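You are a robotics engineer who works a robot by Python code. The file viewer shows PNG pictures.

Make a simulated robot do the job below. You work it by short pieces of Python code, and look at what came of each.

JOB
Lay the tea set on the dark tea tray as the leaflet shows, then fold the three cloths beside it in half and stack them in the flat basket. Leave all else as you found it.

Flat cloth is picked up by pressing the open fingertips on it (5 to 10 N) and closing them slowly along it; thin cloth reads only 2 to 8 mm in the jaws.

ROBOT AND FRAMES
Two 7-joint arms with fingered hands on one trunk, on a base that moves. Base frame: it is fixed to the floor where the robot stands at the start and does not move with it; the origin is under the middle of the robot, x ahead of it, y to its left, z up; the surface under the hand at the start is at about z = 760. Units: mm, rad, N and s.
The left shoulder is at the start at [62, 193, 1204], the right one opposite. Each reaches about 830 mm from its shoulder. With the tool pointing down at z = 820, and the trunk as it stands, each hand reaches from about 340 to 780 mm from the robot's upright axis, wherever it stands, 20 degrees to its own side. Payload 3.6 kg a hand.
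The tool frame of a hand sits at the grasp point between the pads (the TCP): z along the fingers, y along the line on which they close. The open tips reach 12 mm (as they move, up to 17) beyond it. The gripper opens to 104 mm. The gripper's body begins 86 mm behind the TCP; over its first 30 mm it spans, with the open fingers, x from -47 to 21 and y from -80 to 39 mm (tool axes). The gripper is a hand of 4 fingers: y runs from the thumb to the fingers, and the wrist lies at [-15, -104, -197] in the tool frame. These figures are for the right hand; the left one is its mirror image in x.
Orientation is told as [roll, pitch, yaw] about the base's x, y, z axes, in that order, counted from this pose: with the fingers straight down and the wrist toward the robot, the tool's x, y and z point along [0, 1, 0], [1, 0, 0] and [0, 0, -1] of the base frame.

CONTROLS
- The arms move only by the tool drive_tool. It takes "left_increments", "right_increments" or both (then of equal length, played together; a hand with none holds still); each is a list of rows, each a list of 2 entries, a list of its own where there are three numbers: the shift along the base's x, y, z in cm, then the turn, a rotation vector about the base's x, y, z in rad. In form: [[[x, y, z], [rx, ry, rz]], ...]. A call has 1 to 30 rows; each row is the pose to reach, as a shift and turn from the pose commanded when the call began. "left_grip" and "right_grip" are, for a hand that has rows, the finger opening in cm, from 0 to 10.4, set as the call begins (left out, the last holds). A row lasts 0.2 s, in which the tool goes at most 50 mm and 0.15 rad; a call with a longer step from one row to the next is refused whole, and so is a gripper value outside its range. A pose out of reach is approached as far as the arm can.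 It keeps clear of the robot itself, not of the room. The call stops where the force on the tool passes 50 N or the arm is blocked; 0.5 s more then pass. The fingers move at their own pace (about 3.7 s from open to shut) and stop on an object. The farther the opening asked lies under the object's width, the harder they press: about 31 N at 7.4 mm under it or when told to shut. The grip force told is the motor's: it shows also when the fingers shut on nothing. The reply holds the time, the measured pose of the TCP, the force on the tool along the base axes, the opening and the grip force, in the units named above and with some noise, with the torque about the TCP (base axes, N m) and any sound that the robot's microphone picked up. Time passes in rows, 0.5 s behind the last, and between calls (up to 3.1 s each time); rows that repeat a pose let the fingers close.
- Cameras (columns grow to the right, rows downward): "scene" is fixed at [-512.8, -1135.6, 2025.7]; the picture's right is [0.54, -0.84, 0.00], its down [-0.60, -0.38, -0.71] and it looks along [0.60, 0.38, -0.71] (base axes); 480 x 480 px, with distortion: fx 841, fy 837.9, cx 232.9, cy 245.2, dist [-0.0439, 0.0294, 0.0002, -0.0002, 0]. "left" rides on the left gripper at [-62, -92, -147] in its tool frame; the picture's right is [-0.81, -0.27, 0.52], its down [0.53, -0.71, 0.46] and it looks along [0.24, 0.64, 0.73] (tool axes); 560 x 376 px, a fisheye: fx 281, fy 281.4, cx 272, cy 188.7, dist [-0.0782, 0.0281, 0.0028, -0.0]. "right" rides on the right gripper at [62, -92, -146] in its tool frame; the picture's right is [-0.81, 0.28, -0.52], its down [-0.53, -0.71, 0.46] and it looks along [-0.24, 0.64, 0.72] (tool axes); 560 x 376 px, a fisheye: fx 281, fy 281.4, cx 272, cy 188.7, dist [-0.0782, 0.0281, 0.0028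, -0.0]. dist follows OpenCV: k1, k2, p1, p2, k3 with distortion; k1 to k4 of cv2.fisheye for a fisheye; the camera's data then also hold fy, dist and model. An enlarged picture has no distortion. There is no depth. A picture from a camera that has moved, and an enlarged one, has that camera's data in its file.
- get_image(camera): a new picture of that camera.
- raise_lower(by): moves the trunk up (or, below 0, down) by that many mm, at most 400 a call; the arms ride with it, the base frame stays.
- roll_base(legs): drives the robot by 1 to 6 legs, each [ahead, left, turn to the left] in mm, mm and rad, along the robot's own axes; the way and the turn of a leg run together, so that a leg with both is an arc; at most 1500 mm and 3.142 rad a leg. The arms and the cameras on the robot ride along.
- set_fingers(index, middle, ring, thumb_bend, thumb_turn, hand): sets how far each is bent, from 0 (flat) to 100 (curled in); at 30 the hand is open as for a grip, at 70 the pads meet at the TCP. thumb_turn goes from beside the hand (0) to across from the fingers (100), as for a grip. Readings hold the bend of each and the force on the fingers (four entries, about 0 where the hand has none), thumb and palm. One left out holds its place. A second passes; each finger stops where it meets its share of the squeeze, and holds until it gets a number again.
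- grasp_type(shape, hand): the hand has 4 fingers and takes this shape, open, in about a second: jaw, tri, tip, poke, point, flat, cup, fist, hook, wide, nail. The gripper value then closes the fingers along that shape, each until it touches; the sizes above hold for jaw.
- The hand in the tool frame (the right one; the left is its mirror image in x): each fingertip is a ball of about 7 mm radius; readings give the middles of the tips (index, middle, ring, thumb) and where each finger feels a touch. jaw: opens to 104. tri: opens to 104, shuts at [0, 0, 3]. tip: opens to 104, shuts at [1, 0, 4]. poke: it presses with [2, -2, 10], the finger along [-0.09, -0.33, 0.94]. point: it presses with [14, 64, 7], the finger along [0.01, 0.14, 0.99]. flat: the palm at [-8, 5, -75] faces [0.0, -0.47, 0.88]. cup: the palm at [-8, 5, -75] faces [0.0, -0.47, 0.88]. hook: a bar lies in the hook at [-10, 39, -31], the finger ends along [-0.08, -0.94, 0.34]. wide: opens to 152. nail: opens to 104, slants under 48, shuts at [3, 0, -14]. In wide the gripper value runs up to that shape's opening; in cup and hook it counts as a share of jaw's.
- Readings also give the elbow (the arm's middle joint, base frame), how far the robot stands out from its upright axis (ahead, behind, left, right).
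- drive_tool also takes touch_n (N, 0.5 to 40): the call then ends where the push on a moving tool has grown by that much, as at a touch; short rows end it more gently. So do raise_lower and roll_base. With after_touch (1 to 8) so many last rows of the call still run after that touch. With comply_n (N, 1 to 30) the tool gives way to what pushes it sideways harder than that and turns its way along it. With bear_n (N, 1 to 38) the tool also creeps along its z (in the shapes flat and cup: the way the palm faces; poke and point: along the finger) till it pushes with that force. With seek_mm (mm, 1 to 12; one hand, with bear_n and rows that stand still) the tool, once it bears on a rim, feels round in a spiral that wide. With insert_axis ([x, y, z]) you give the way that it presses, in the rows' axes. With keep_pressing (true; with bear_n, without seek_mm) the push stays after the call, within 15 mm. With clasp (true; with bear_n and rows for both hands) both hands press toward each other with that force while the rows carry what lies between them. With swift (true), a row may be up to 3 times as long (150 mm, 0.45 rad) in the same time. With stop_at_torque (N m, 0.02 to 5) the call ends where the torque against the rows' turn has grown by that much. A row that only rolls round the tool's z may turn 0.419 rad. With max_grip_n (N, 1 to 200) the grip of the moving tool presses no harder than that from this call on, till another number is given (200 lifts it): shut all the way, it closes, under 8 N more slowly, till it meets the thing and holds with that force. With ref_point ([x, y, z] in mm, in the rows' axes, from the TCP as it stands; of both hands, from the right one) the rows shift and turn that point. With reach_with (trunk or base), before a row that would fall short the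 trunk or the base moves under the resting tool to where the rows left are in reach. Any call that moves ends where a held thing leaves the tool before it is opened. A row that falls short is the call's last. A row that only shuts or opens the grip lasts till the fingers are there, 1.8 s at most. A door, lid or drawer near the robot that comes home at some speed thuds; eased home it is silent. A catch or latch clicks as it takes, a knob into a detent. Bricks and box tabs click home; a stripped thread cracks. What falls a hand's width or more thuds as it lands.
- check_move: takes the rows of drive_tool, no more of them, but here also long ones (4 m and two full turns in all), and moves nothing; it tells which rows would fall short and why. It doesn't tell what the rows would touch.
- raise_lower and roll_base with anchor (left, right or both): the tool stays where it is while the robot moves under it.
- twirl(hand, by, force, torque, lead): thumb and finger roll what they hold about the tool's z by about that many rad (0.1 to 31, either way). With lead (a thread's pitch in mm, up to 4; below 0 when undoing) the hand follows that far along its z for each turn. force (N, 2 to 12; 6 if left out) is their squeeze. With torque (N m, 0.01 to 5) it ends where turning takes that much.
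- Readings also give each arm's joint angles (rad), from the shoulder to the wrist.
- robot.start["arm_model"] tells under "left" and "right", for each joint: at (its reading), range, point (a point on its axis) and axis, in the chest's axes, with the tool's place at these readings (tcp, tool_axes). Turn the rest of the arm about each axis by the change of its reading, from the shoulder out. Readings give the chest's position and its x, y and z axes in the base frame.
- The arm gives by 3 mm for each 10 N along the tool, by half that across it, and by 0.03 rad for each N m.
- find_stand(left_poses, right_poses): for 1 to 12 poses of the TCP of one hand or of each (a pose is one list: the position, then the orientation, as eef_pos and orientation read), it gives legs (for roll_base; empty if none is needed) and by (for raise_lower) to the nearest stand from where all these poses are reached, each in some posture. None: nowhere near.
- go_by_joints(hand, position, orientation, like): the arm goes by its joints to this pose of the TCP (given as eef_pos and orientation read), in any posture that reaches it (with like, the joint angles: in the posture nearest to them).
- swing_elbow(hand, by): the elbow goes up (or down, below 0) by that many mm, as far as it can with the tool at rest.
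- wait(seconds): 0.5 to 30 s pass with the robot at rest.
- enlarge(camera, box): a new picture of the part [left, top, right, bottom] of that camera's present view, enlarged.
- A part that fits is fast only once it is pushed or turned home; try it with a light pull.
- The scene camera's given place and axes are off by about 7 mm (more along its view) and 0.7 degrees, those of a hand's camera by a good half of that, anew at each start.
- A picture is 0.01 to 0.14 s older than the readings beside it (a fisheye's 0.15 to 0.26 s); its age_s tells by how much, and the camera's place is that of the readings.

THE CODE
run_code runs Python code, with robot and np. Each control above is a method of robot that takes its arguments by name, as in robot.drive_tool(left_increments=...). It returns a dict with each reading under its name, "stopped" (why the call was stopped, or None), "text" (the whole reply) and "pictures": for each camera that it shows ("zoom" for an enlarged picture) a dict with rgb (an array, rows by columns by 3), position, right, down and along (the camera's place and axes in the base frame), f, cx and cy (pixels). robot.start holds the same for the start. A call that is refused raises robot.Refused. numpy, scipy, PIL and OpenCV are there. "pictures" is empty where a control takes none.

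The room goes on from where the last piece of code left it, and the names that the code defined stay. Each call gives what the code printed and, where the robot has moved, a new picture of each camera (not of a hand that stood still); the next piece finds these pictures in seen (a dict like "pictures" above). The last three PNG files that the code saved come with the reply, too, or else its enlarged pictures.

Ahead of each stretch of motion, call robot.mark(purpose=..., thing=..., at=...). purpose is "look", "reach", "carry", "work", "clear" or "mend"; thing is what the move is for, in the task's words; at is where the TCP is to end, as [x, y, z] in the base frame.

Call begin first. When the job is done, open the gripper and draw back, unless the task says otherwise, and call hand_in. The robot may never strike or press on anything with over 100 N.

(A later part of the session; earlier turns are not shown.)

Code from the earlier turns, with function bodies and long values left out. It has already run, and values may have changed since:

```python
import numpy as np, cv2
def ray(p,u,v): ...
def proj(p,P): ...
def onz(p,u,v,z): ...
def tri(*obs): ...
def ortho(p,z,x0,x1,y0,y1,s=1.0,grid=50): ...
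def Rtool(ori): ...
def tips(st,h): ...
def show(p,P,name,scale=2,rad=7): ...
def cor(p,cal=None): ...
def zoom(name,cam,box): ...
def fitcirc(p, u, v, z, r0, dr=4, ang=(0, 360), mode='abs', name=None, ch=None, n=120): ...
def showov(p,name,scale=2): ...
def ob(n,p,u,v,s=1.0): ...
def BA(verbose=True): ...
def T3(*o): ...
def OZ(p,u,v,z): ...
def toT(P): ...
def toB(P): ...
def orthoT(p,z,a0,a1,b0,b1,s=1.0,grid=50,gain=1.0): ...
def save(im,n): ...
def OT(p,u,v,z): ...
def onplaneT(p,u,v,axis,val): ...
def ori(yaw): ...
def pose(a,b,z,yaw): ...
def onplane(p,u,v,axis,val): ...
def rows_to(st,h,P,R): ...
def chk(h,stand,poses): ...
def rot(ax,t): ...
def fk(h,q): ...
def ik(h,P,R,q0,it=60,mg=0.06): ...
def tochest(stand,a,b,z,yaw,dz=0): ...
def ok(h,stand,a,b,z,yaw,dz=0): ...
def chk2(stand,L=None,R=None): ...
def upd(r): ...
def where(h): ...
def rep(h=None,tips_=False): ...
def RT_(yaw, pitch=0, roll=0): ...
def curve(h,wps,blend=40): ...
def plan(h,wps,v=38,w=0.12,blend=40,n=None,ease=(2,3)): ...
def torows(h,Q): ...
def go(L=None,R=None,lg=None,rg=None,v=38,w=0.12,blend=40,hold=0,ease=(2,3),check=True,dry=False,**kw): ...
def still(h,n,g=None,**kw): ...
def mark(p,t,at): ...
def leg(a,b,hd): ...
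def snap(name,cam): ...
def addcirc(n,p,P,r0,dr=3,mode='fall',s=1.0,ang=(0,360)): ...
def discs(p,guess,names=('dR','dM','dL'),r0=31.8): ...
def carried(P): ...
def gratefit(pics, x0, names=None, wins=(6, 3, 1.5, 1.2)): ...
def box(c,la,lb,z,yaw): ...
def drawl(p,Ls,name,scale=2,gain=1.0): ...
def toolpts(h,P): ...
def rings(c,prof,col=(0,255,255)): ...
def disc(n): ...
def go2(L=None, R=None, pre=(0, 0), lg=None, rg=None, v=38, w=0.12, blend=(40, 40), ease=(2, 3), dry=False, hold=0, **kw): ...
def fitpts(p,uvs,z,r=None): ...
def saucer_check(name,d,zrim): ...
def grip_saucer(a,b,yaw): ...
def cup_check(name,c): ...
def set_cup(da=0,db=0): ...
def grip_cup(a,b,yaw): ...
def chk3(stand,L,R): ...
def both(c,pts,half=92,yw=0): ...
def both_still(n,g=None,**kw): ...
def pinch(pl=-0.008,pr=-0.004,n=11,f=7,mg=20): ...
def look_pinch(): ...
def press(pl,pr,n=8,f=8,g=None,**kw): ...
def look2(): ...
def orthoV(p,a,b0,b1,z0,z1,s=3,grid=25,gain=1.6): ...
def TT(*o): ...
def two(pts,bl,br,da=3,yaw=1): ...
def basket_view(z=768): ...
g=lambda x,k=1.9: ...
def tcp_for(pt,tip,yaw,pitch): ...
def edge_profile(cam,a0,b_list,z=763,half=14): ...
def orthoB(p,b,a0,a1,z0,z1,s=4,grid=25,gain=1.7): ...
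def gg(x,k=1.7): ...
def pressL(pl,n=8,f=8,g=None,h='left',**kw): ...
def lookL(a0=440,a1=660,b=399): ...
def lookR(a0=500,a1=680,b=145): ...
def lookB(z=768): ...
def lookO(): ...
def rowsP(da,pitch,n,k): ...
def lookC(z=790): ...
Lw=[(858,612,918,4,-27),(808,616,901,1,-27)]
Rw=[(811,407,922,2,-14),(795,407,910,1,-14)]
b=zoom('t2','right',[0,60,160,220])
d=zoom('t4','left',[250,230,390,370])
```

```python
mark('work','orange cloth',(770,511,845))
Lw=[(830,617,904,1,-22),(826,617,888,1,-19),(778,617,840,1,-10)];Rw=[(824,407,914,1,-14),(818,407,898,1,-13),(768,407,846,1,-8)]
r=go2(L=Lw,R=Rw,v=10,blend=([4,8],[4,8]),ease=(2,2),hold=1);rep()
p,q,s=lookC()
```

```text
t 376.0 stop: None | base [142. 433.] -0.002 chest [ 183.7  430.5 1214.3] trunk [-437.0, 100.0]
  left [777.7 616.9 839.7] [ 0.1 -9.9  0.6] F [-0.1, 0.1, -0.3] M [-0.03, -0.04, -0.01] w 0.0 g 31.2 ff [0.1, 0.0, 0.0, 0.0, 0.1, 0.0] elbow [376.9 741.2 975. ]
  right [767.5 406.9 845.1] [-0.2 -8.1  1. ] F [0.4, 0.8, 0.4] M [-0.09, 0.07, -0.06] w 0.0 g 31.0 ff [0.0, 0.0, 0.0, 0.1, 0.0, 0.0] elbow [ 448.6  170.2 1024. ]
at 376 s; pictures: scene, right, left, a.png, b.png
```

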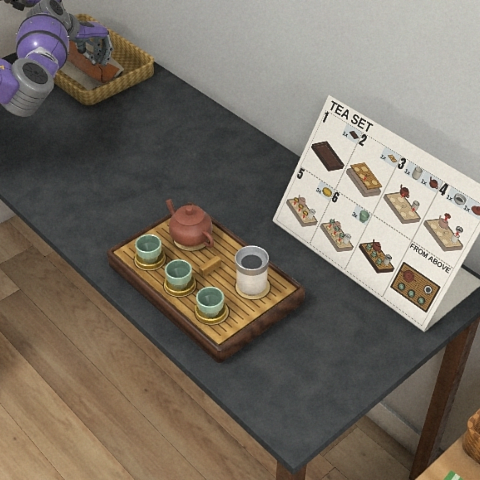

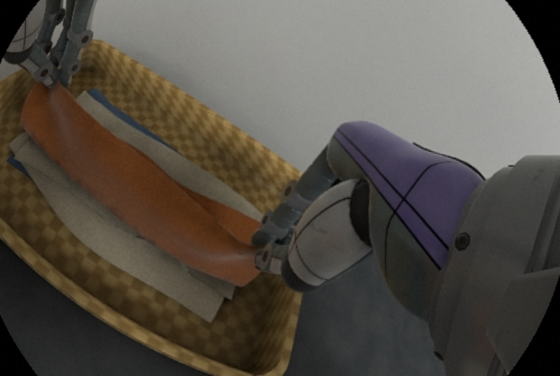

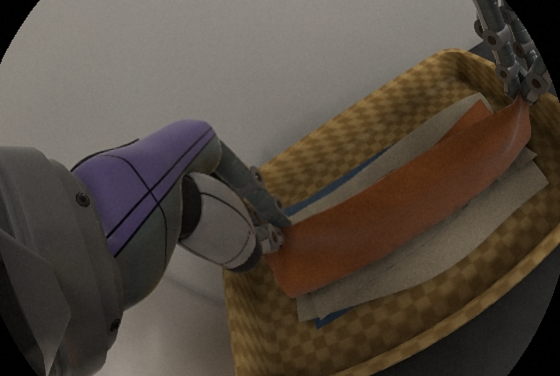

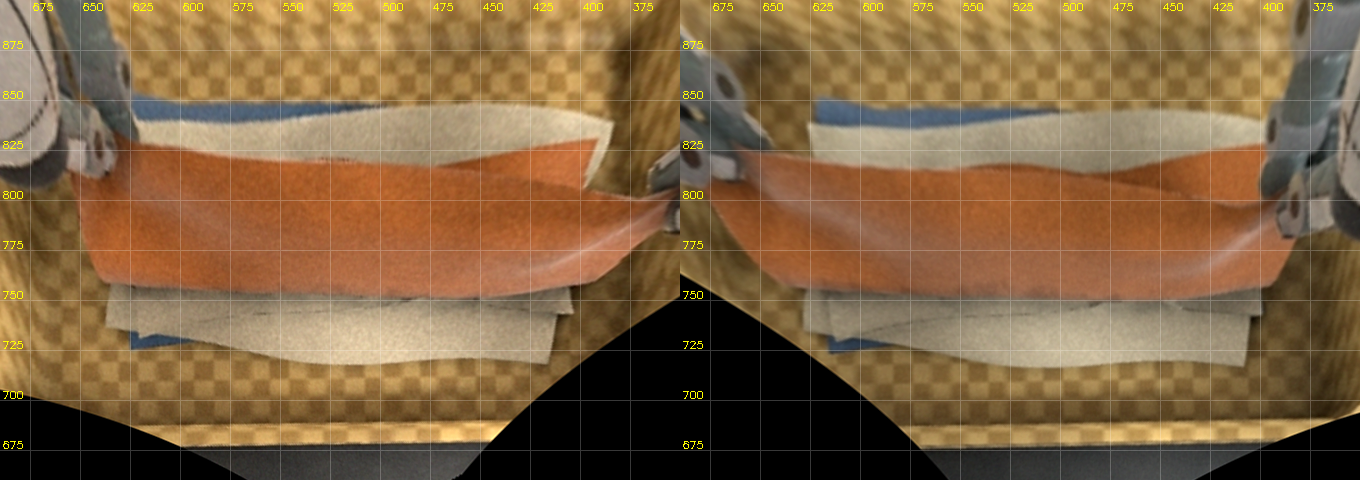

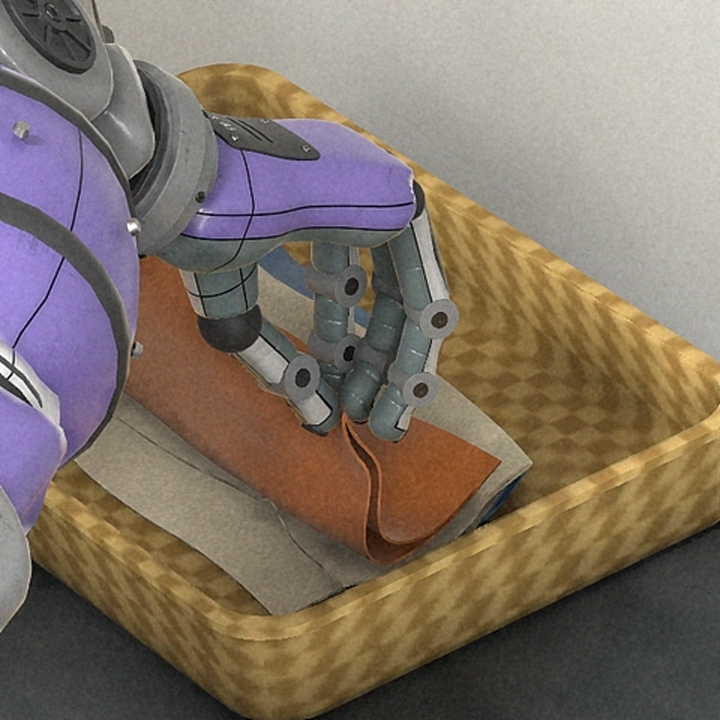

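```python
mark('work','orange cloth',(731,511,806))
Lw=[(733,617,806,1,-1)];Rw=[(730,407,806,1,0)]
r=go2(L=Lw,R=Rw,v=9,ease=(2,3),hold=1);rep()
p,q,s=lookC(786)
```

```text
t 378.3 stop: None | base [142. 433.] -0.002 chest [ 183.7  430.5 1214.4] trunk [-437.0, 100.0]
  left [733.  616.7 805.5] [ 0.  -1.2  1. ] F [-0.1, -0.2, -0.1] M [0.02, -0.03, 0.02] w 0.0 g 31.2 ff [0.1, 0.0, 0.0, 0.0, 0.0, 0.0] elbow [361.  746.1 967. ]
  right [730.5 407.6 806.1] [0.4 0.1 1. ] F [-0.2, 0.2, 0.7] M [-0.04, 0.02, -0.03] w 0.0 g 31.1 ff [0.0, 0.1, 0.0, 0.0, 0.0, 0.1] elbow [ 439.7  168.7 1014. ]
at 379 s; pictures: scene, right, left, a.png, b.png
```

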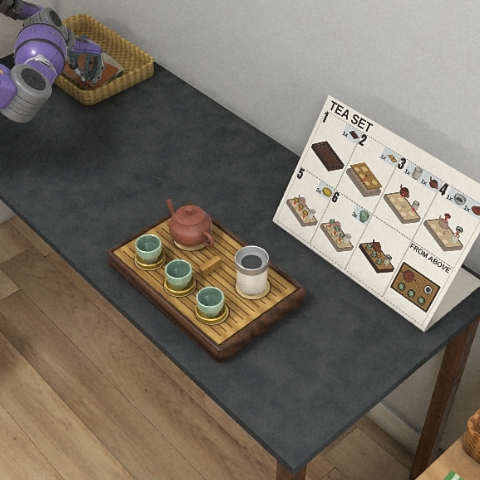

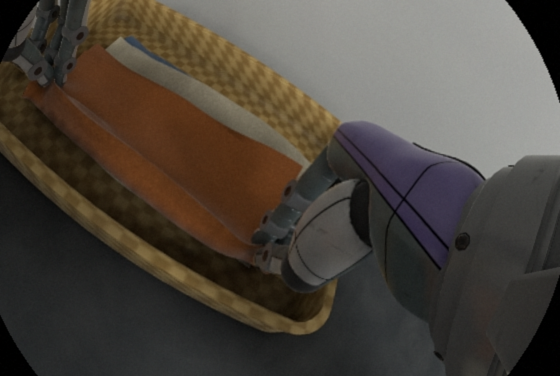

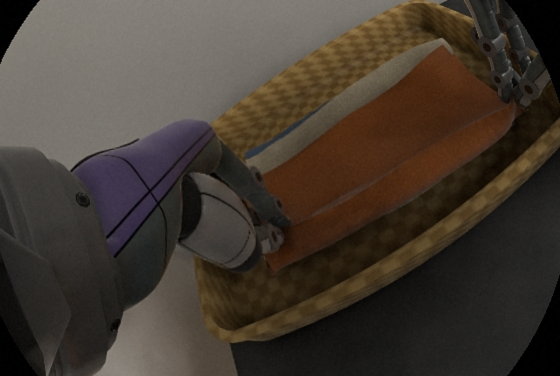

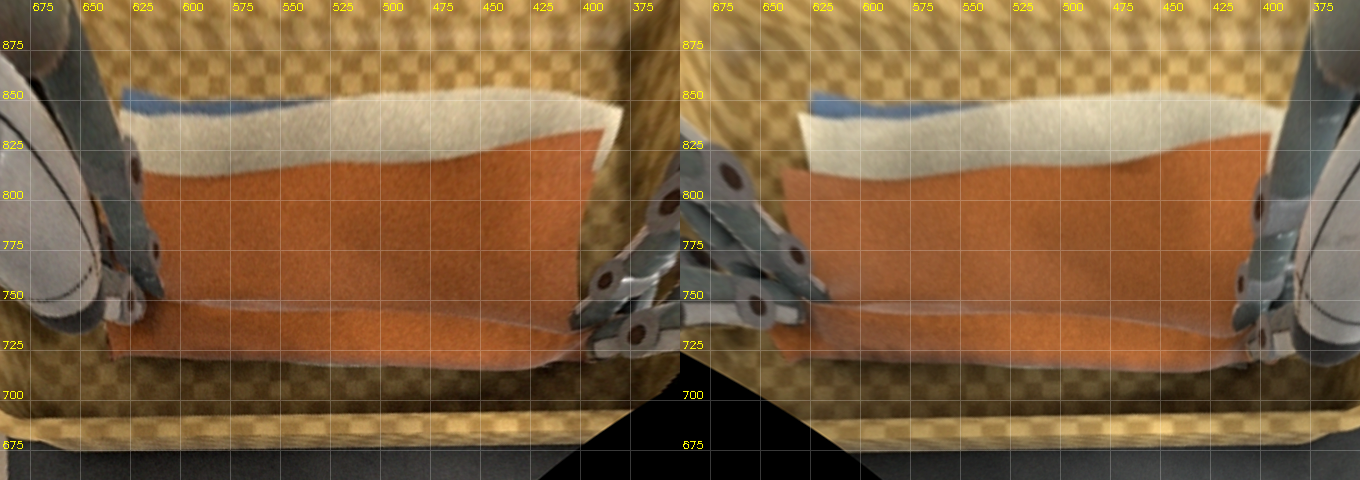

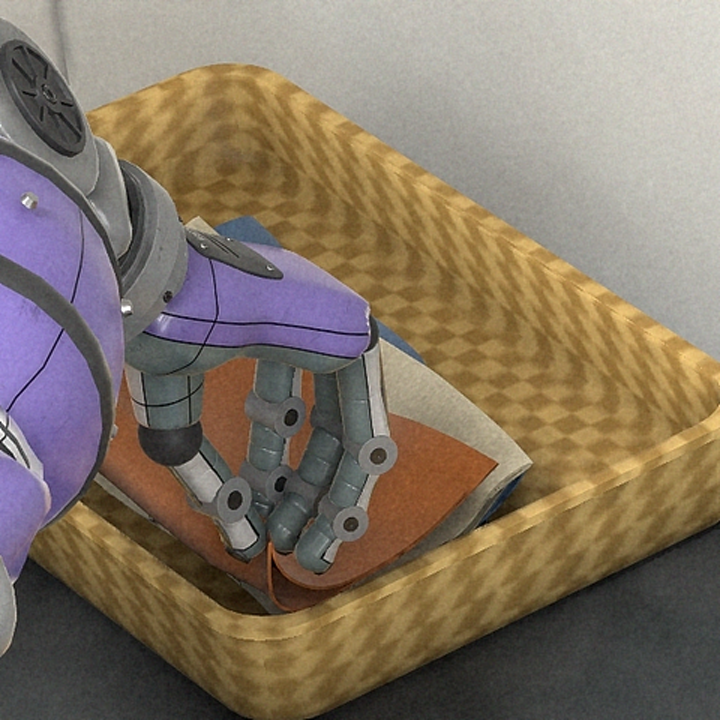

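```python
b=zoom('t2','right',[10,20,140,150]);d=zoom('t4','left',[220,140,360,290]);b3=zoom('t3','right',[60,25,140,105])
save(np.hstack([gg(b,2.2),gg(d,2.8)]),'a.png');save(gg(b3,2.2),'b.png')
```

```text
at 379 s; pictures: a.png, b.png
```

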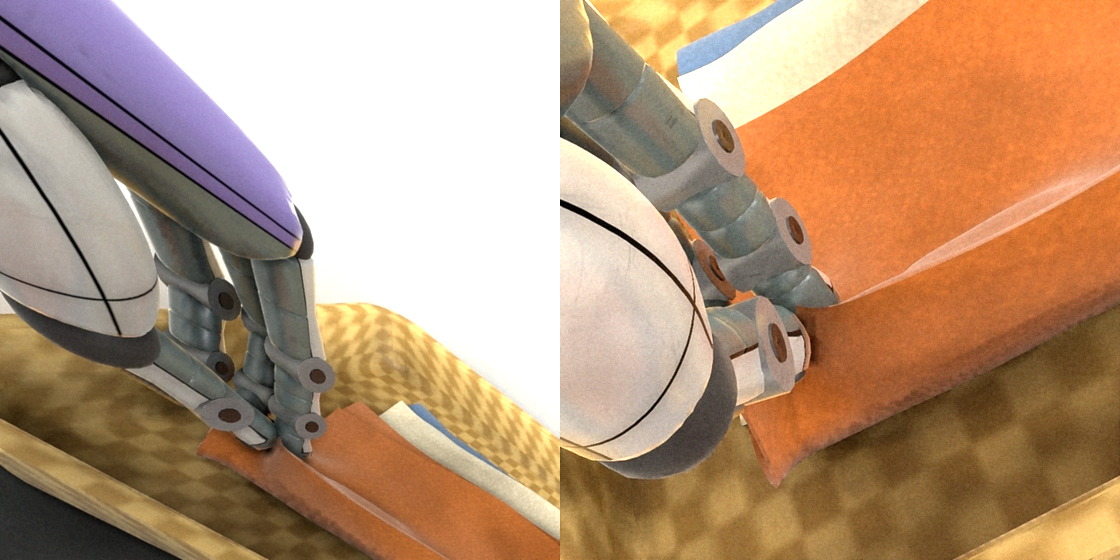

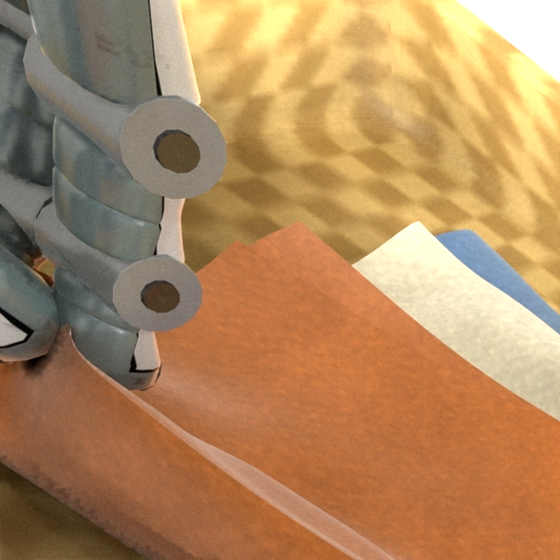

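```python
r=go2(L=[(720,617,800,1,8)],R=[(724,407.5,802,1,8)],v=5,w=0.05,ease=(1,2));rep()
mark('clear','orange cloth',(715,512,880))
r=go2(L=[(722,617,825,1,6),(715,620,880,1,0)],R=[(726,407,827,1,6),(715,404,880,1,0)],pre=(3,3),lg=24,rg=24,v=13,blend=(12,12),hold=1);rep()
p,q,s=lookC(786)
```

```text
t 379.9 stop: None | base [142. 433.] -0.002 chest [ 183.6  430.5 1214.4] trunk [-437.0, 100.0]
  left [720.  617.3 800.8] [0.1 8.1 1. ] F [-0.1, -0.4, -0.1] M [0.04, -0.04, 0.03] w 0.0 g 30.9 ff [0.1, 0.0, 0.0, 0.0, 0.0, 0.0] elbow [378.4 739.5 976. ]
  right [723.9 407.9 802.6] [-0.2  7.9  0.7] F [-0.3, 0.3, 0.7] M [-0.05, -0.01, -0.02] w 0.0 g 31.3 ff [0.0, 0.1, 0.1, 0.0, 0.1, 0.0] elbow [ 449.5  181.9 1021. ]
t 383.4 stop: None | base [142. 433.] -0.002 chest [ 183.8  430.4 1214. ] trunk [-437.0, 100.0]
  left [715.2 619.4 880. ] [0.  0.1 1. ] F [-0.3, -0.2, -0.1] M [0.04, -0.05, 0.02] w 25.5 g 0.1 ff [0.0, 0.0, 0.0, 0.1, 0.1, 0.0] elbow [371.1 765.5 984. ]
  right [715.1 403.4 879.6] [-0.1  0.   1. ] F [0.1, 0.5, 0.3] M [-0.07, 0.02, -0.06] w 25.8 g 0.0 ff [0.0, 0.1, 0.1, 0.1, 0.1, 0.0] elbow [ 450.2  149.9 1035. ]
at 383 s; pictures: scene, right, left, a.png, b.png
```

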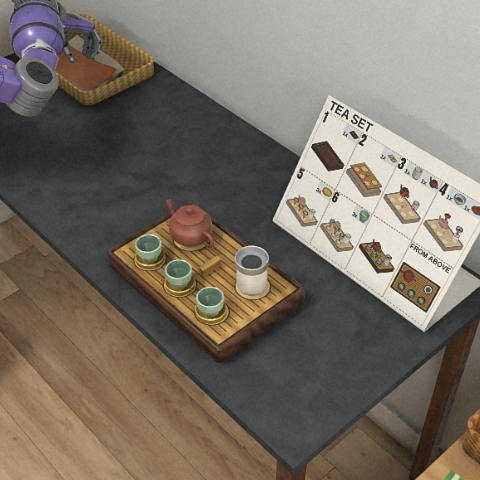

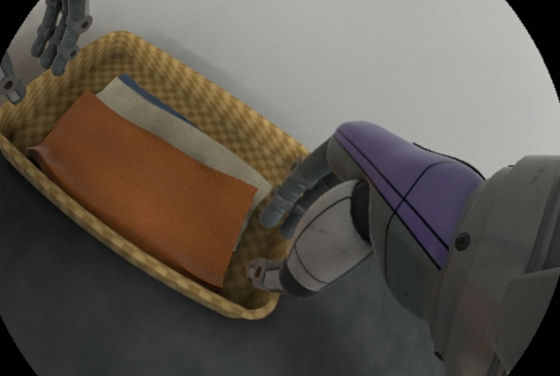

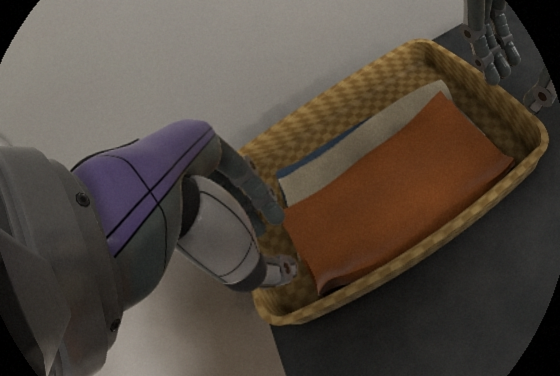

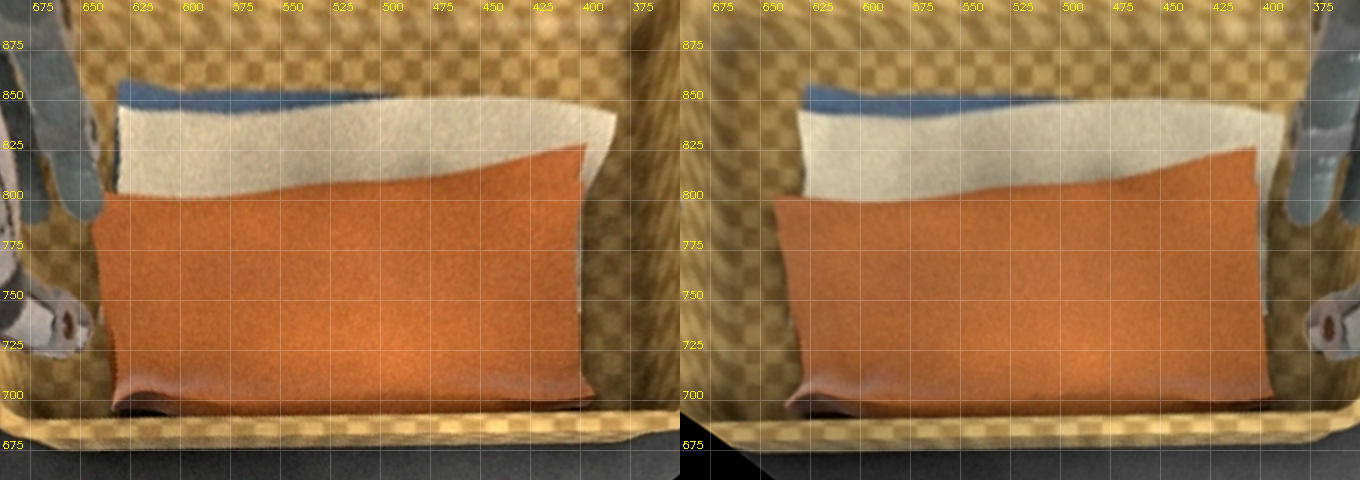

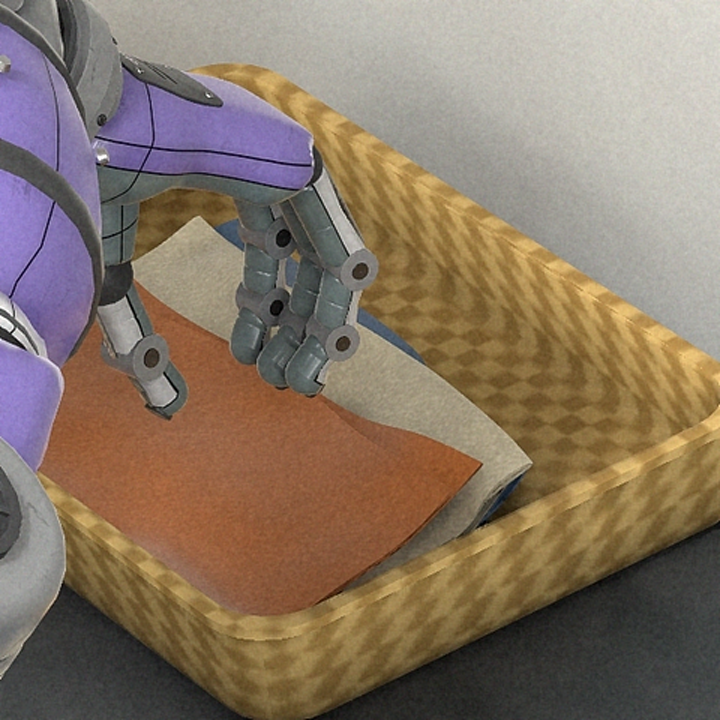

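```python
b=zoom('t2','right',[10,80,130,200]);d=zoom('t4','left',[260,190,390,320]);e=zoom('t5','right',[170,170,300,300]);c=zoom('t3','left',[420,70,540,190])
save(np.vstack([np.hstack([gg(b,1.8),gg(d,2.3)]),np.hstack([gg(e,1.8),gg(c,2.3)])]),'a.png')
print('curl L',TT((p,319,294),(q,27,148)),'fold R',TT((p,515,160),(q,223,287)))
print('top corner L',TT((p,283,211),(q,86,91)),'R',TT((p,441,92),(q,257,188)))
```

```text
curl L (array([694.6, 630.7, 793.8]), [1.0, 1.0]) fold R (array([701.3, 393.2, 786.9]), [1.6, 1.6])
top corner L (array([793.5, 635.2, 795.2]), [1.3, 1.3]) R (array([814.8, 406.4, 798.9]), [0.5, 0.5])
at 383 s; pictures: a.png
```

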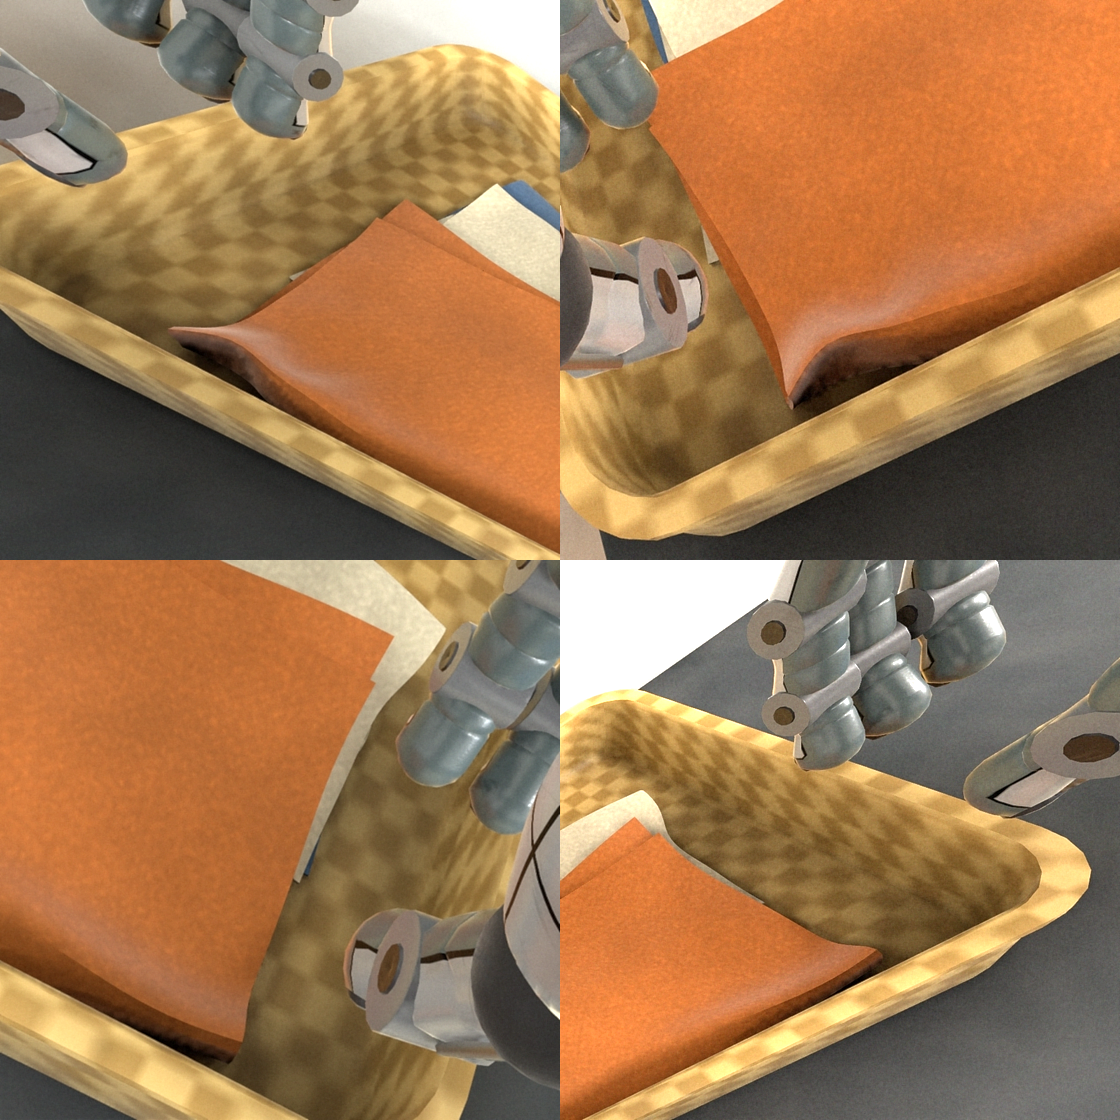

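```python
tip=(0,-60,2)
A=tcp_for((712,598,825),tip,0,-15);B=tcp_for((710,598,788),tip,0,-15);C=tcp_for((710,598,770),tip,0,-15);print(A,B,C)
mark('work','orange cloth',tuple(C))
r=go(L=[(*A,0,-15),(*B,0,-15)],lg=104,v=7.5,w=0.03,blend=15,ease=(2,2));rep('left',True)
r=go(L=[(*C,0,-15)],v=3.5,ease=(1,1),touch_n=2);rep('left')
p,q,s=lookC(780)
b=zoom('t2','right',[0,70,150,220]);save(gg(b,1.8),'b.png')
```

```text
[769.4 598.  842.5] [767.4 598.  805.5] [767.4 598.  787.5]
t 386.9 stop: None | base [142. 433.] -0.002 chest [ 183.7  430.5 1214. ] trunk [-437.0, 100.0]
  left [767.4 598.6 805. ] [ -0.1 -14.7   0.2] F [0.0, -0.5, -0.4] M [0.05, -0.04, 0.05] w 98.3 g 0.1 ff [0.0, 0.1, 0.1, 0.0, 0.0, 0.0] elbow [352.4 732.2 954. ]
   tips [[-6.1, 58.3, 2.5], [11.3, 59.5, 4.4], [28.1, 59.5, 0.4], [0.0, -59.4, 1.1]] q [0.894, 0.405, -0.559, 1.506, 0.098, -0.92, 0.614]
t 388.7 stop: stopped in row 6 (left hand): the force on the tool changed by as much as was asked; the commanded pose now lies on the row's line, as far along as the tool got | base [142. 433.] -0.002 chest [ 183.6  430.4 1214. ] trunk [-437.0, 100.0]
  left [767.3 597.6 792.3] [ -0.1 -15.1   0.2] F [-0.3, -0.5, 0.8] M [0.08, 0.0, 0.07] w 98.3 g 0.0 ff [0.1, 0.0, 0.0, 0.0, 0.0, 0.1] elbow [350.3 728.5 951. ]
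at 389 s; pictures: scene, left, a.png, b.png
```

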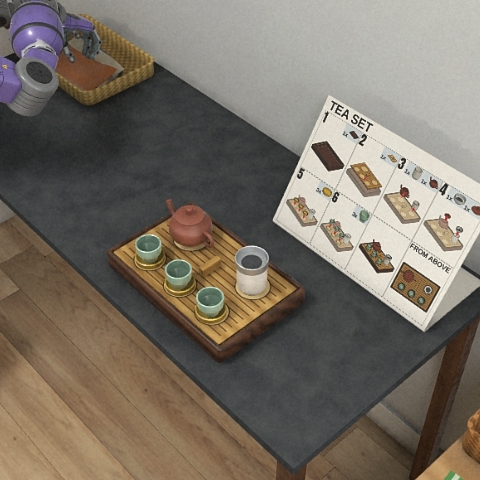

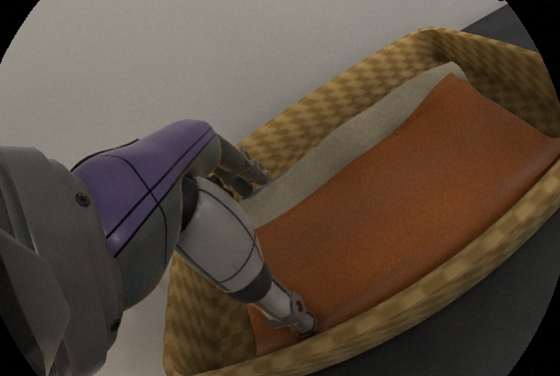

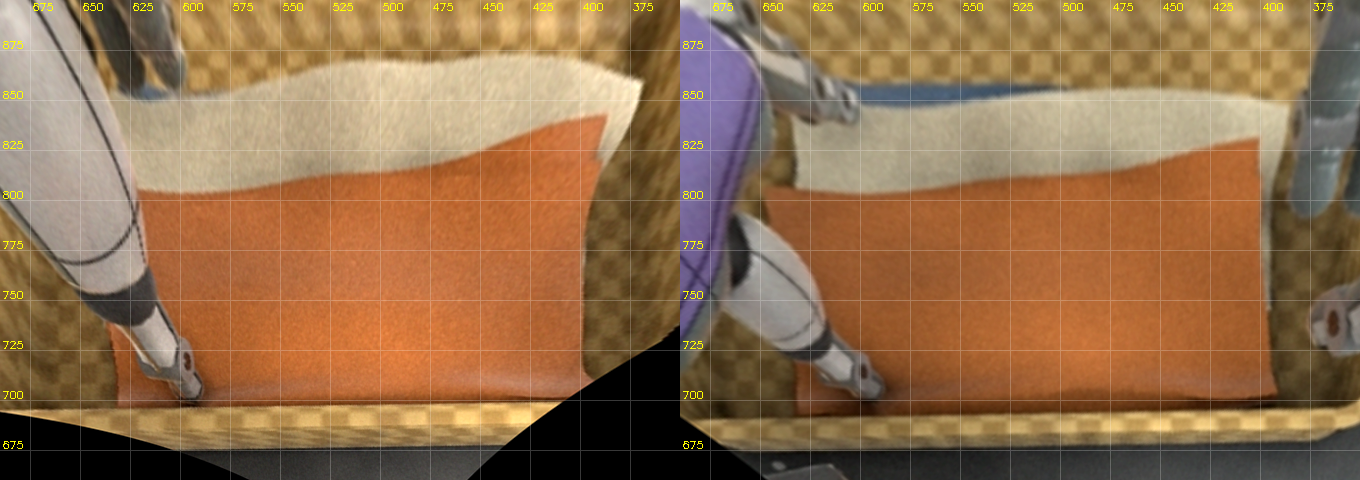

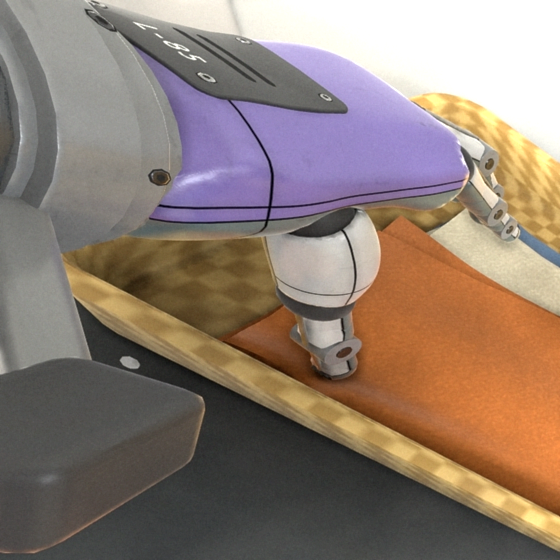

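```python
r=go(L=[(792,598,792.0,0,-15)],v=5,ease=(1,2),hold=1);rep('left')
p,q,s=lookC(780)
b=zoom('t2','right',[0,70,150,220]);save(gg(b,1.8),'b.png')
```

```text
t 390.3 stop: None | base [142. 433.] -0.002 chest [ 183.6  430.4 1214. ] trunk [-437.0, 100.0]
  left [791.4 598.1 792.2] [ -0.1 -15.1   0.2] F [-0.4, -0.3, 0.3] M [0.06, 0.01, 0.05] w 95.7 g 0.0 ff [0.0, 0.0, 0.0, 0.0, 0.0, 0.0] elbow [369.8 718.4 959. ]
at 392 s; pictures: scene, left, a.png, b.png
```

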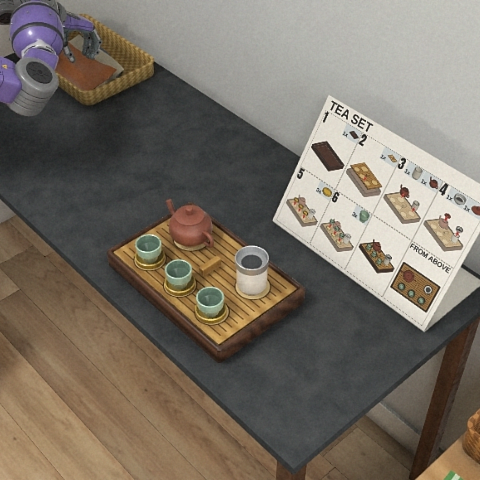

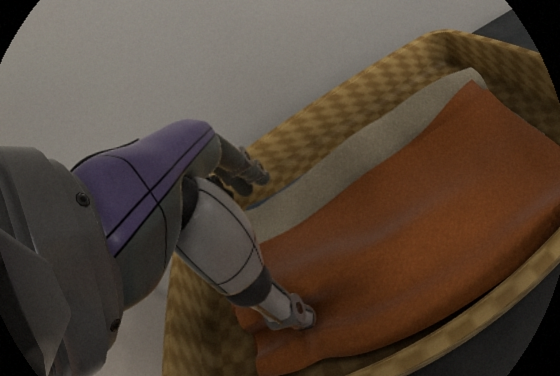

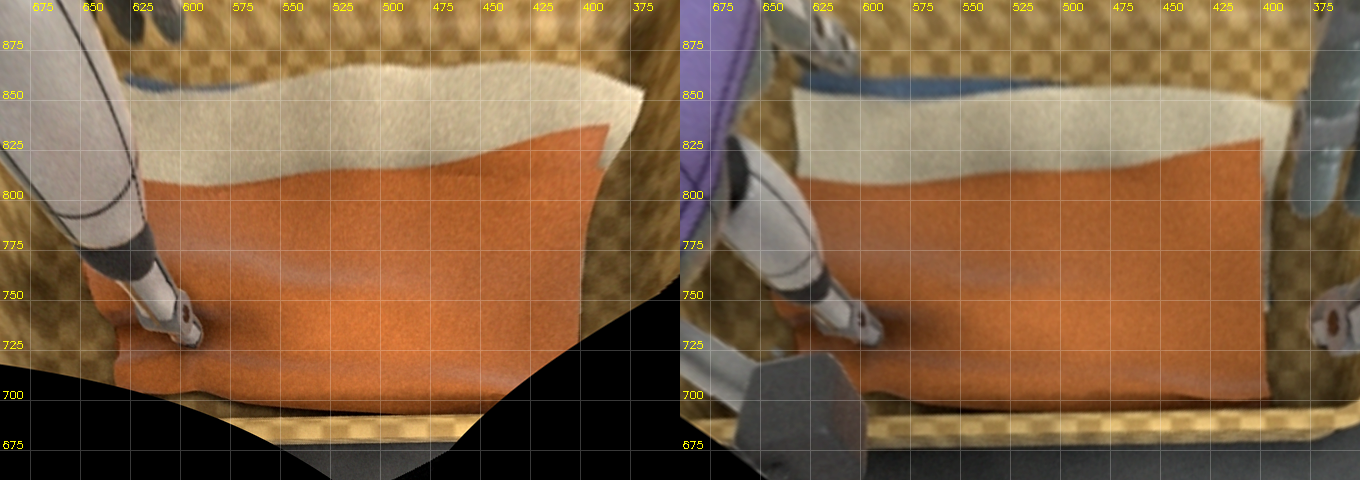

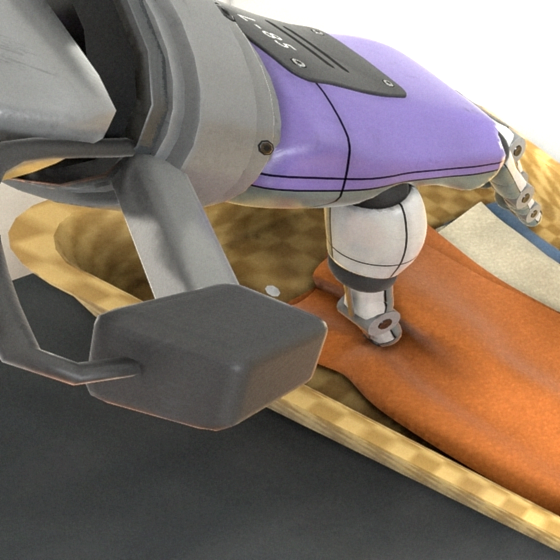

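```python
mark('mend','orange cloth',(771,598,792))
r=go(L=[(771,598,792.0,0,-15)],v=5,ease=(1,2),hold=1);rep('left')
mark('clear','orange cloth',(760,610,880))
r=go(L=[(772,598,830,0,-13),(750,615,885,0,-4)],v=16,blend=15,hold=1);rep('left')
p,q,s=lookC(786)
b=zoom('t2','right',[10,80,130,200]);d=zoom('t4','left',[260,190,400,340]);save(np.hstack([gg(b,1.8),gg(d,2.3)]),'c.png')
```

```text
t 394.0 stop: None | base [142. 433.] -0.002 chest [ 183.6  430.3 1214.1] trunk [-437.0, 100.0]
  left [771.9 598.1 791.8] [ -0.2 -15.   -0.3] F [0.4, -0.7, 1.1] M [0.05, 0.02, 0.05] w 94.0 g 0.0 ff [0.0, 0.0, 0.0, 0.0, 0.0, 0.0] elbow [353.8 727.4 953. ]
t 396.3 stop: None | base [142. 433.] -0.002 chest [ 183.8  430.5 1214. ] trunk [-437.0, 100.0]
  left [749.3 615.1 884.8] [ 0.4 -4.3  0.1] F [-0.1, -0.1, -0.4] M [0.0, -0.05, 0.0] w 98.9 g 0.1 ff [0.0, 0.0, 0.0, 0.1, 0.1, 0.0] elbow [382.7 750.1 985. ]
at 396 s; pictures: scene, left, a.png, b.png, c.png
```

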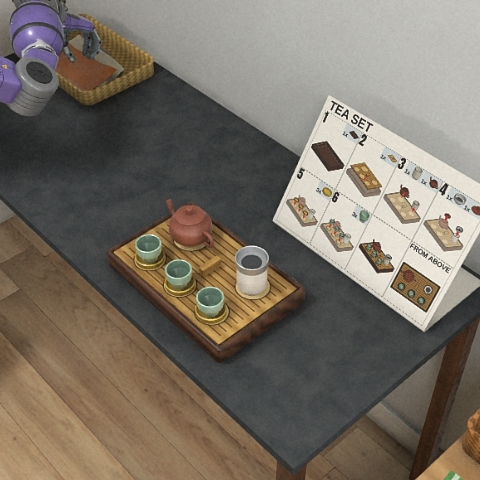

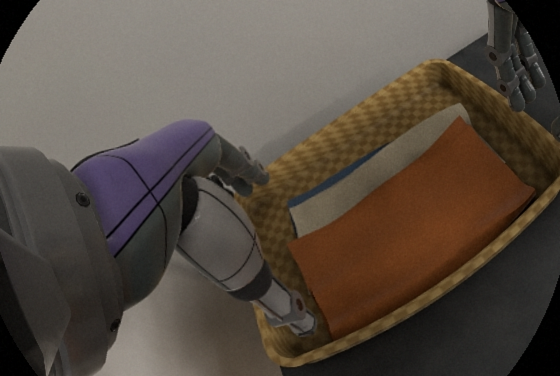

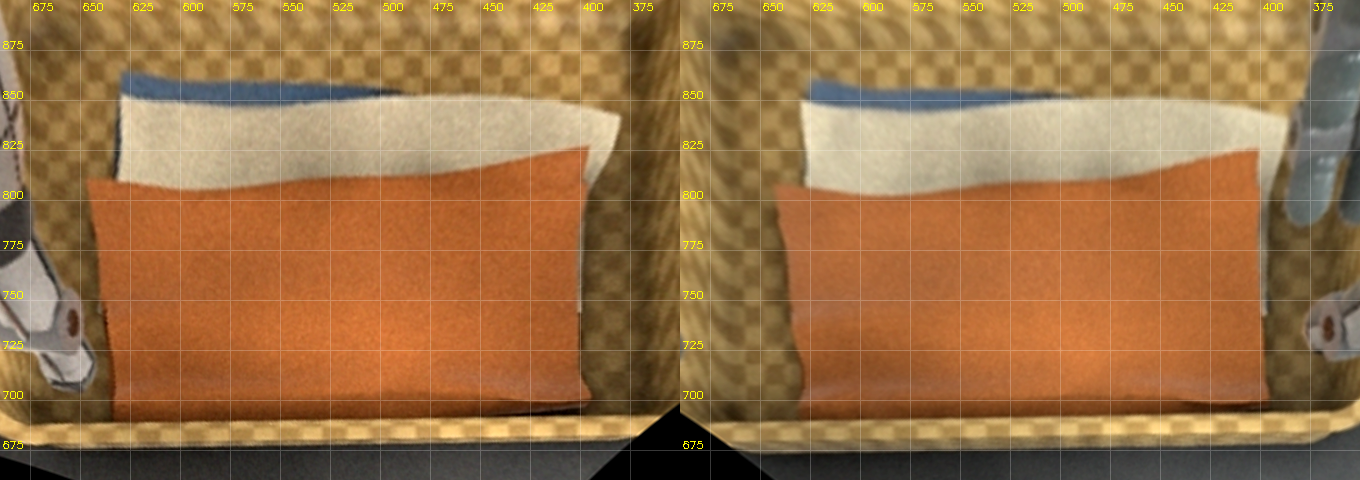

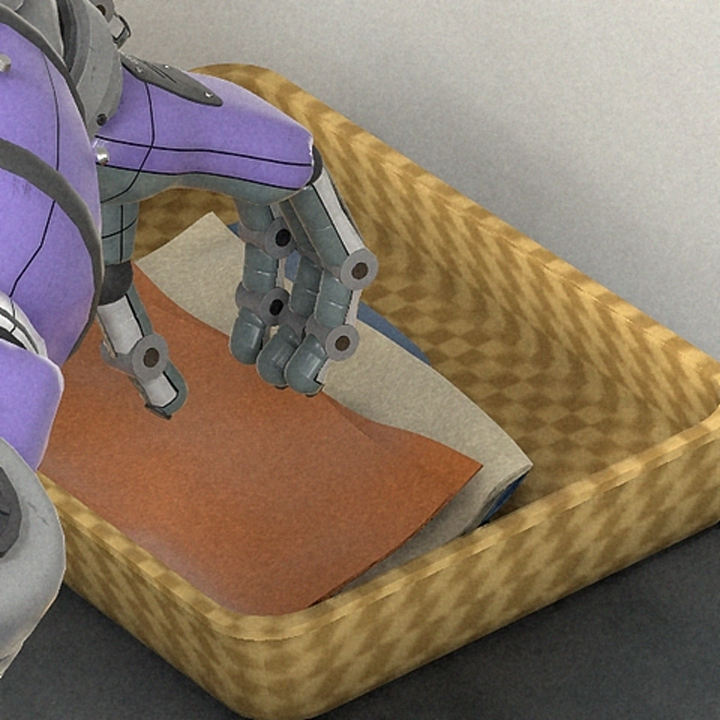

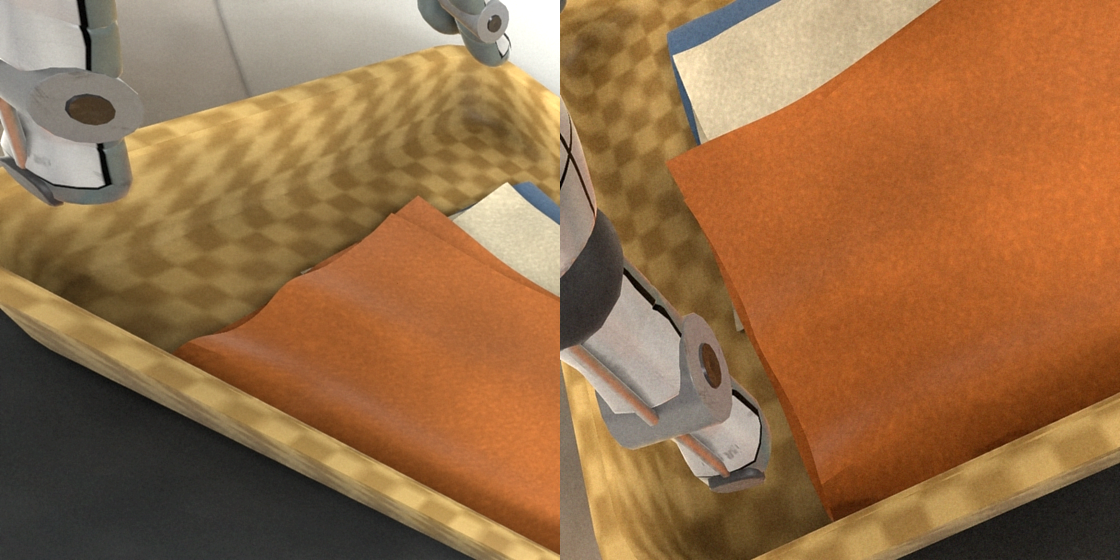

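```python
mark('work','stack of cloths',(765,522,786))
Lw=[(690,655,905,0,0),(590,665,905,0,0)];Rw=[(735,470,865,0,-2),(765,522,835,0,-3),(765,522,803,0,-3)]
go2(L=Lw,R=Rw,pre=(0,2),v=22,blend=(30,[25,15]),dry=True)
r=go2(L=Lw,R=Rw,pre=(0,2),v=22,blend=(30,[25,15]));rep()
r=go(R=[(765,522,778,0,-3)],v=4,ease=(1,1),touch_n=2.2);rep('right')
p,q,s=lookC(786)
```

```text
12 rows ['every row is in reach']
t 399.0 stop: None | base [142. 433.] -0.002 chest [ 183.7  430.5 1214.3] trunk [-437.0, 100.0]
  left [590.8 664.8 905.1] [-0.2  0.   0.2] F [-0.3, 0.0, -0.4] M [0.0, -0.07, 0.02] w 98.9 g 0.1 ff [0.0, 0.0, 0.0, 0.1, 0.1, 0.0] elbow [272.3 839.5 990. ]
  right [765.2 522.3 803.6] [ 0.  -3.1  0.2] F [-0.1, 0.7, 0.5] M [-0.1, 0.03, -0.07] w 25.8 g 0.1 ff [0.1, 0.0, 0.0, 0.0, 0.1, 0.0] elbow [ 469.6  287.3 1050. ]
t 401.0 stop: stopped in row 7 (right hand): the force on the tool changed by as much as was asked; the commanded pose now lies on the row's line, as far along as the tool got | base [142. 433.] -0.002 chest [ 183.7  430.5 1213.5] trunk [-436.0, 100.0]
  right [764.7 522.4 783. ] [ 0.  -3.   0.2] F [-0.1, 0.6, 0.9] M [-0.09, 0.03, -0.06] w 23.2 g 8.6 ff [0.0, 0.1, 0.0, 0.0, 0.0, 0.1] elbow [ 473.1  293.5 1056. ]
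at 401 s; pictures: scene, right, left, a.png, b.png
```

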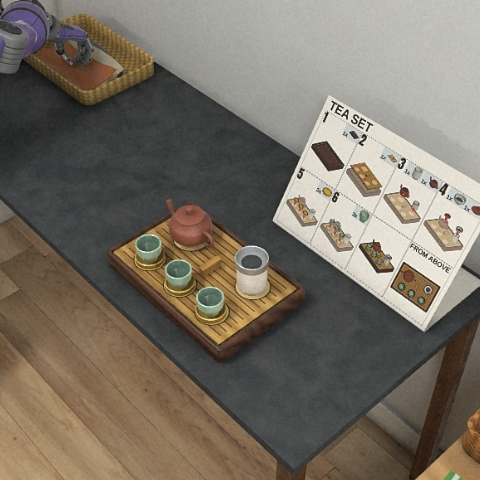

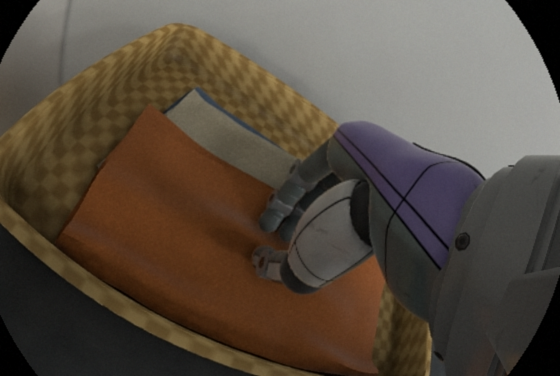

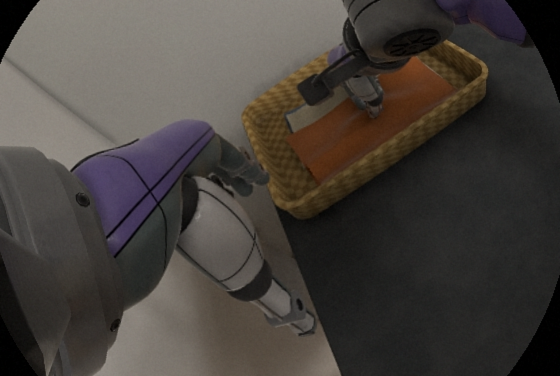

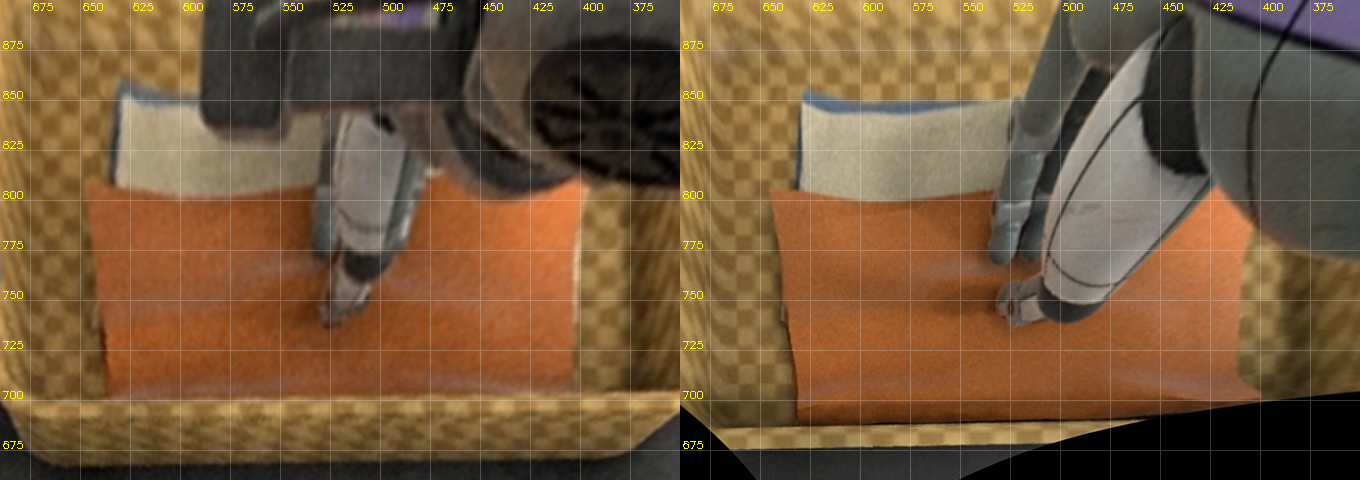

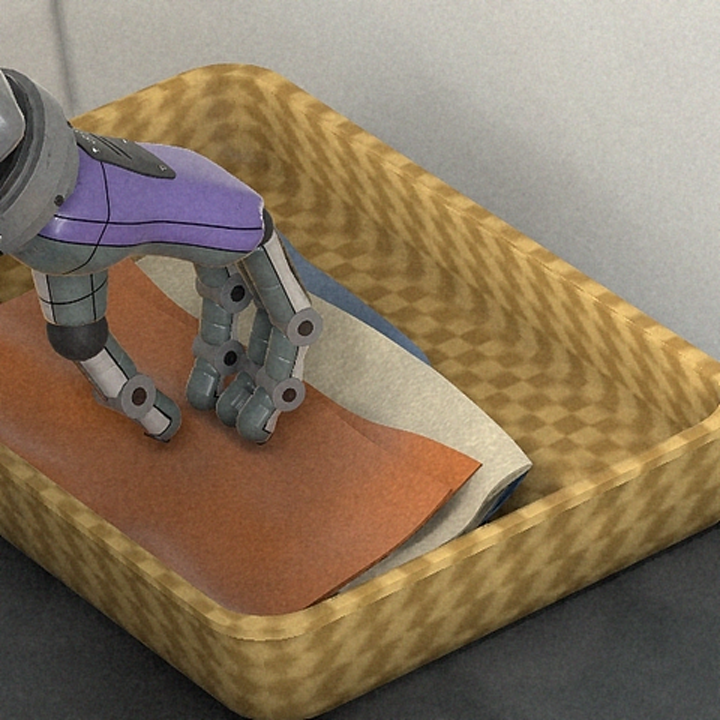

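```python
r=go(R=[(781,522,782.6,0,-3)],rg=33,v=4,ease=(1,2),hold=1);rep('right',True)
p,q,s=lookC(786)
```

```text
t 403.2 stop: None | base [142. 433.] -0.002 chest [ 183.7  430.4 1213.6] trunk [-436.0, 100.0]
  right [781.1 521.9 783. ] [ 0.  -3.1 -0.3] F [0.0, 0.3, 2.6] M [-0.09, 0.01, -0.05] w 24.6 g 1.7 ff [0.0, 0.1, 0.0, 0.0, 0.0, 0.0] elbow [ 471.8  312.9 1062. ]
   tips [[6.2, 18.2, 2.8], [-10.5, 19.0, 3.9], [-28.4, 15.8, 0.0], [0.9, -16.1, 1.8]] q [1.504, -0.143, -1.468, 0.698, 0.445, -0.937, 1.19]
at 403 s; pictures: scene, right, a.png, b.png
```

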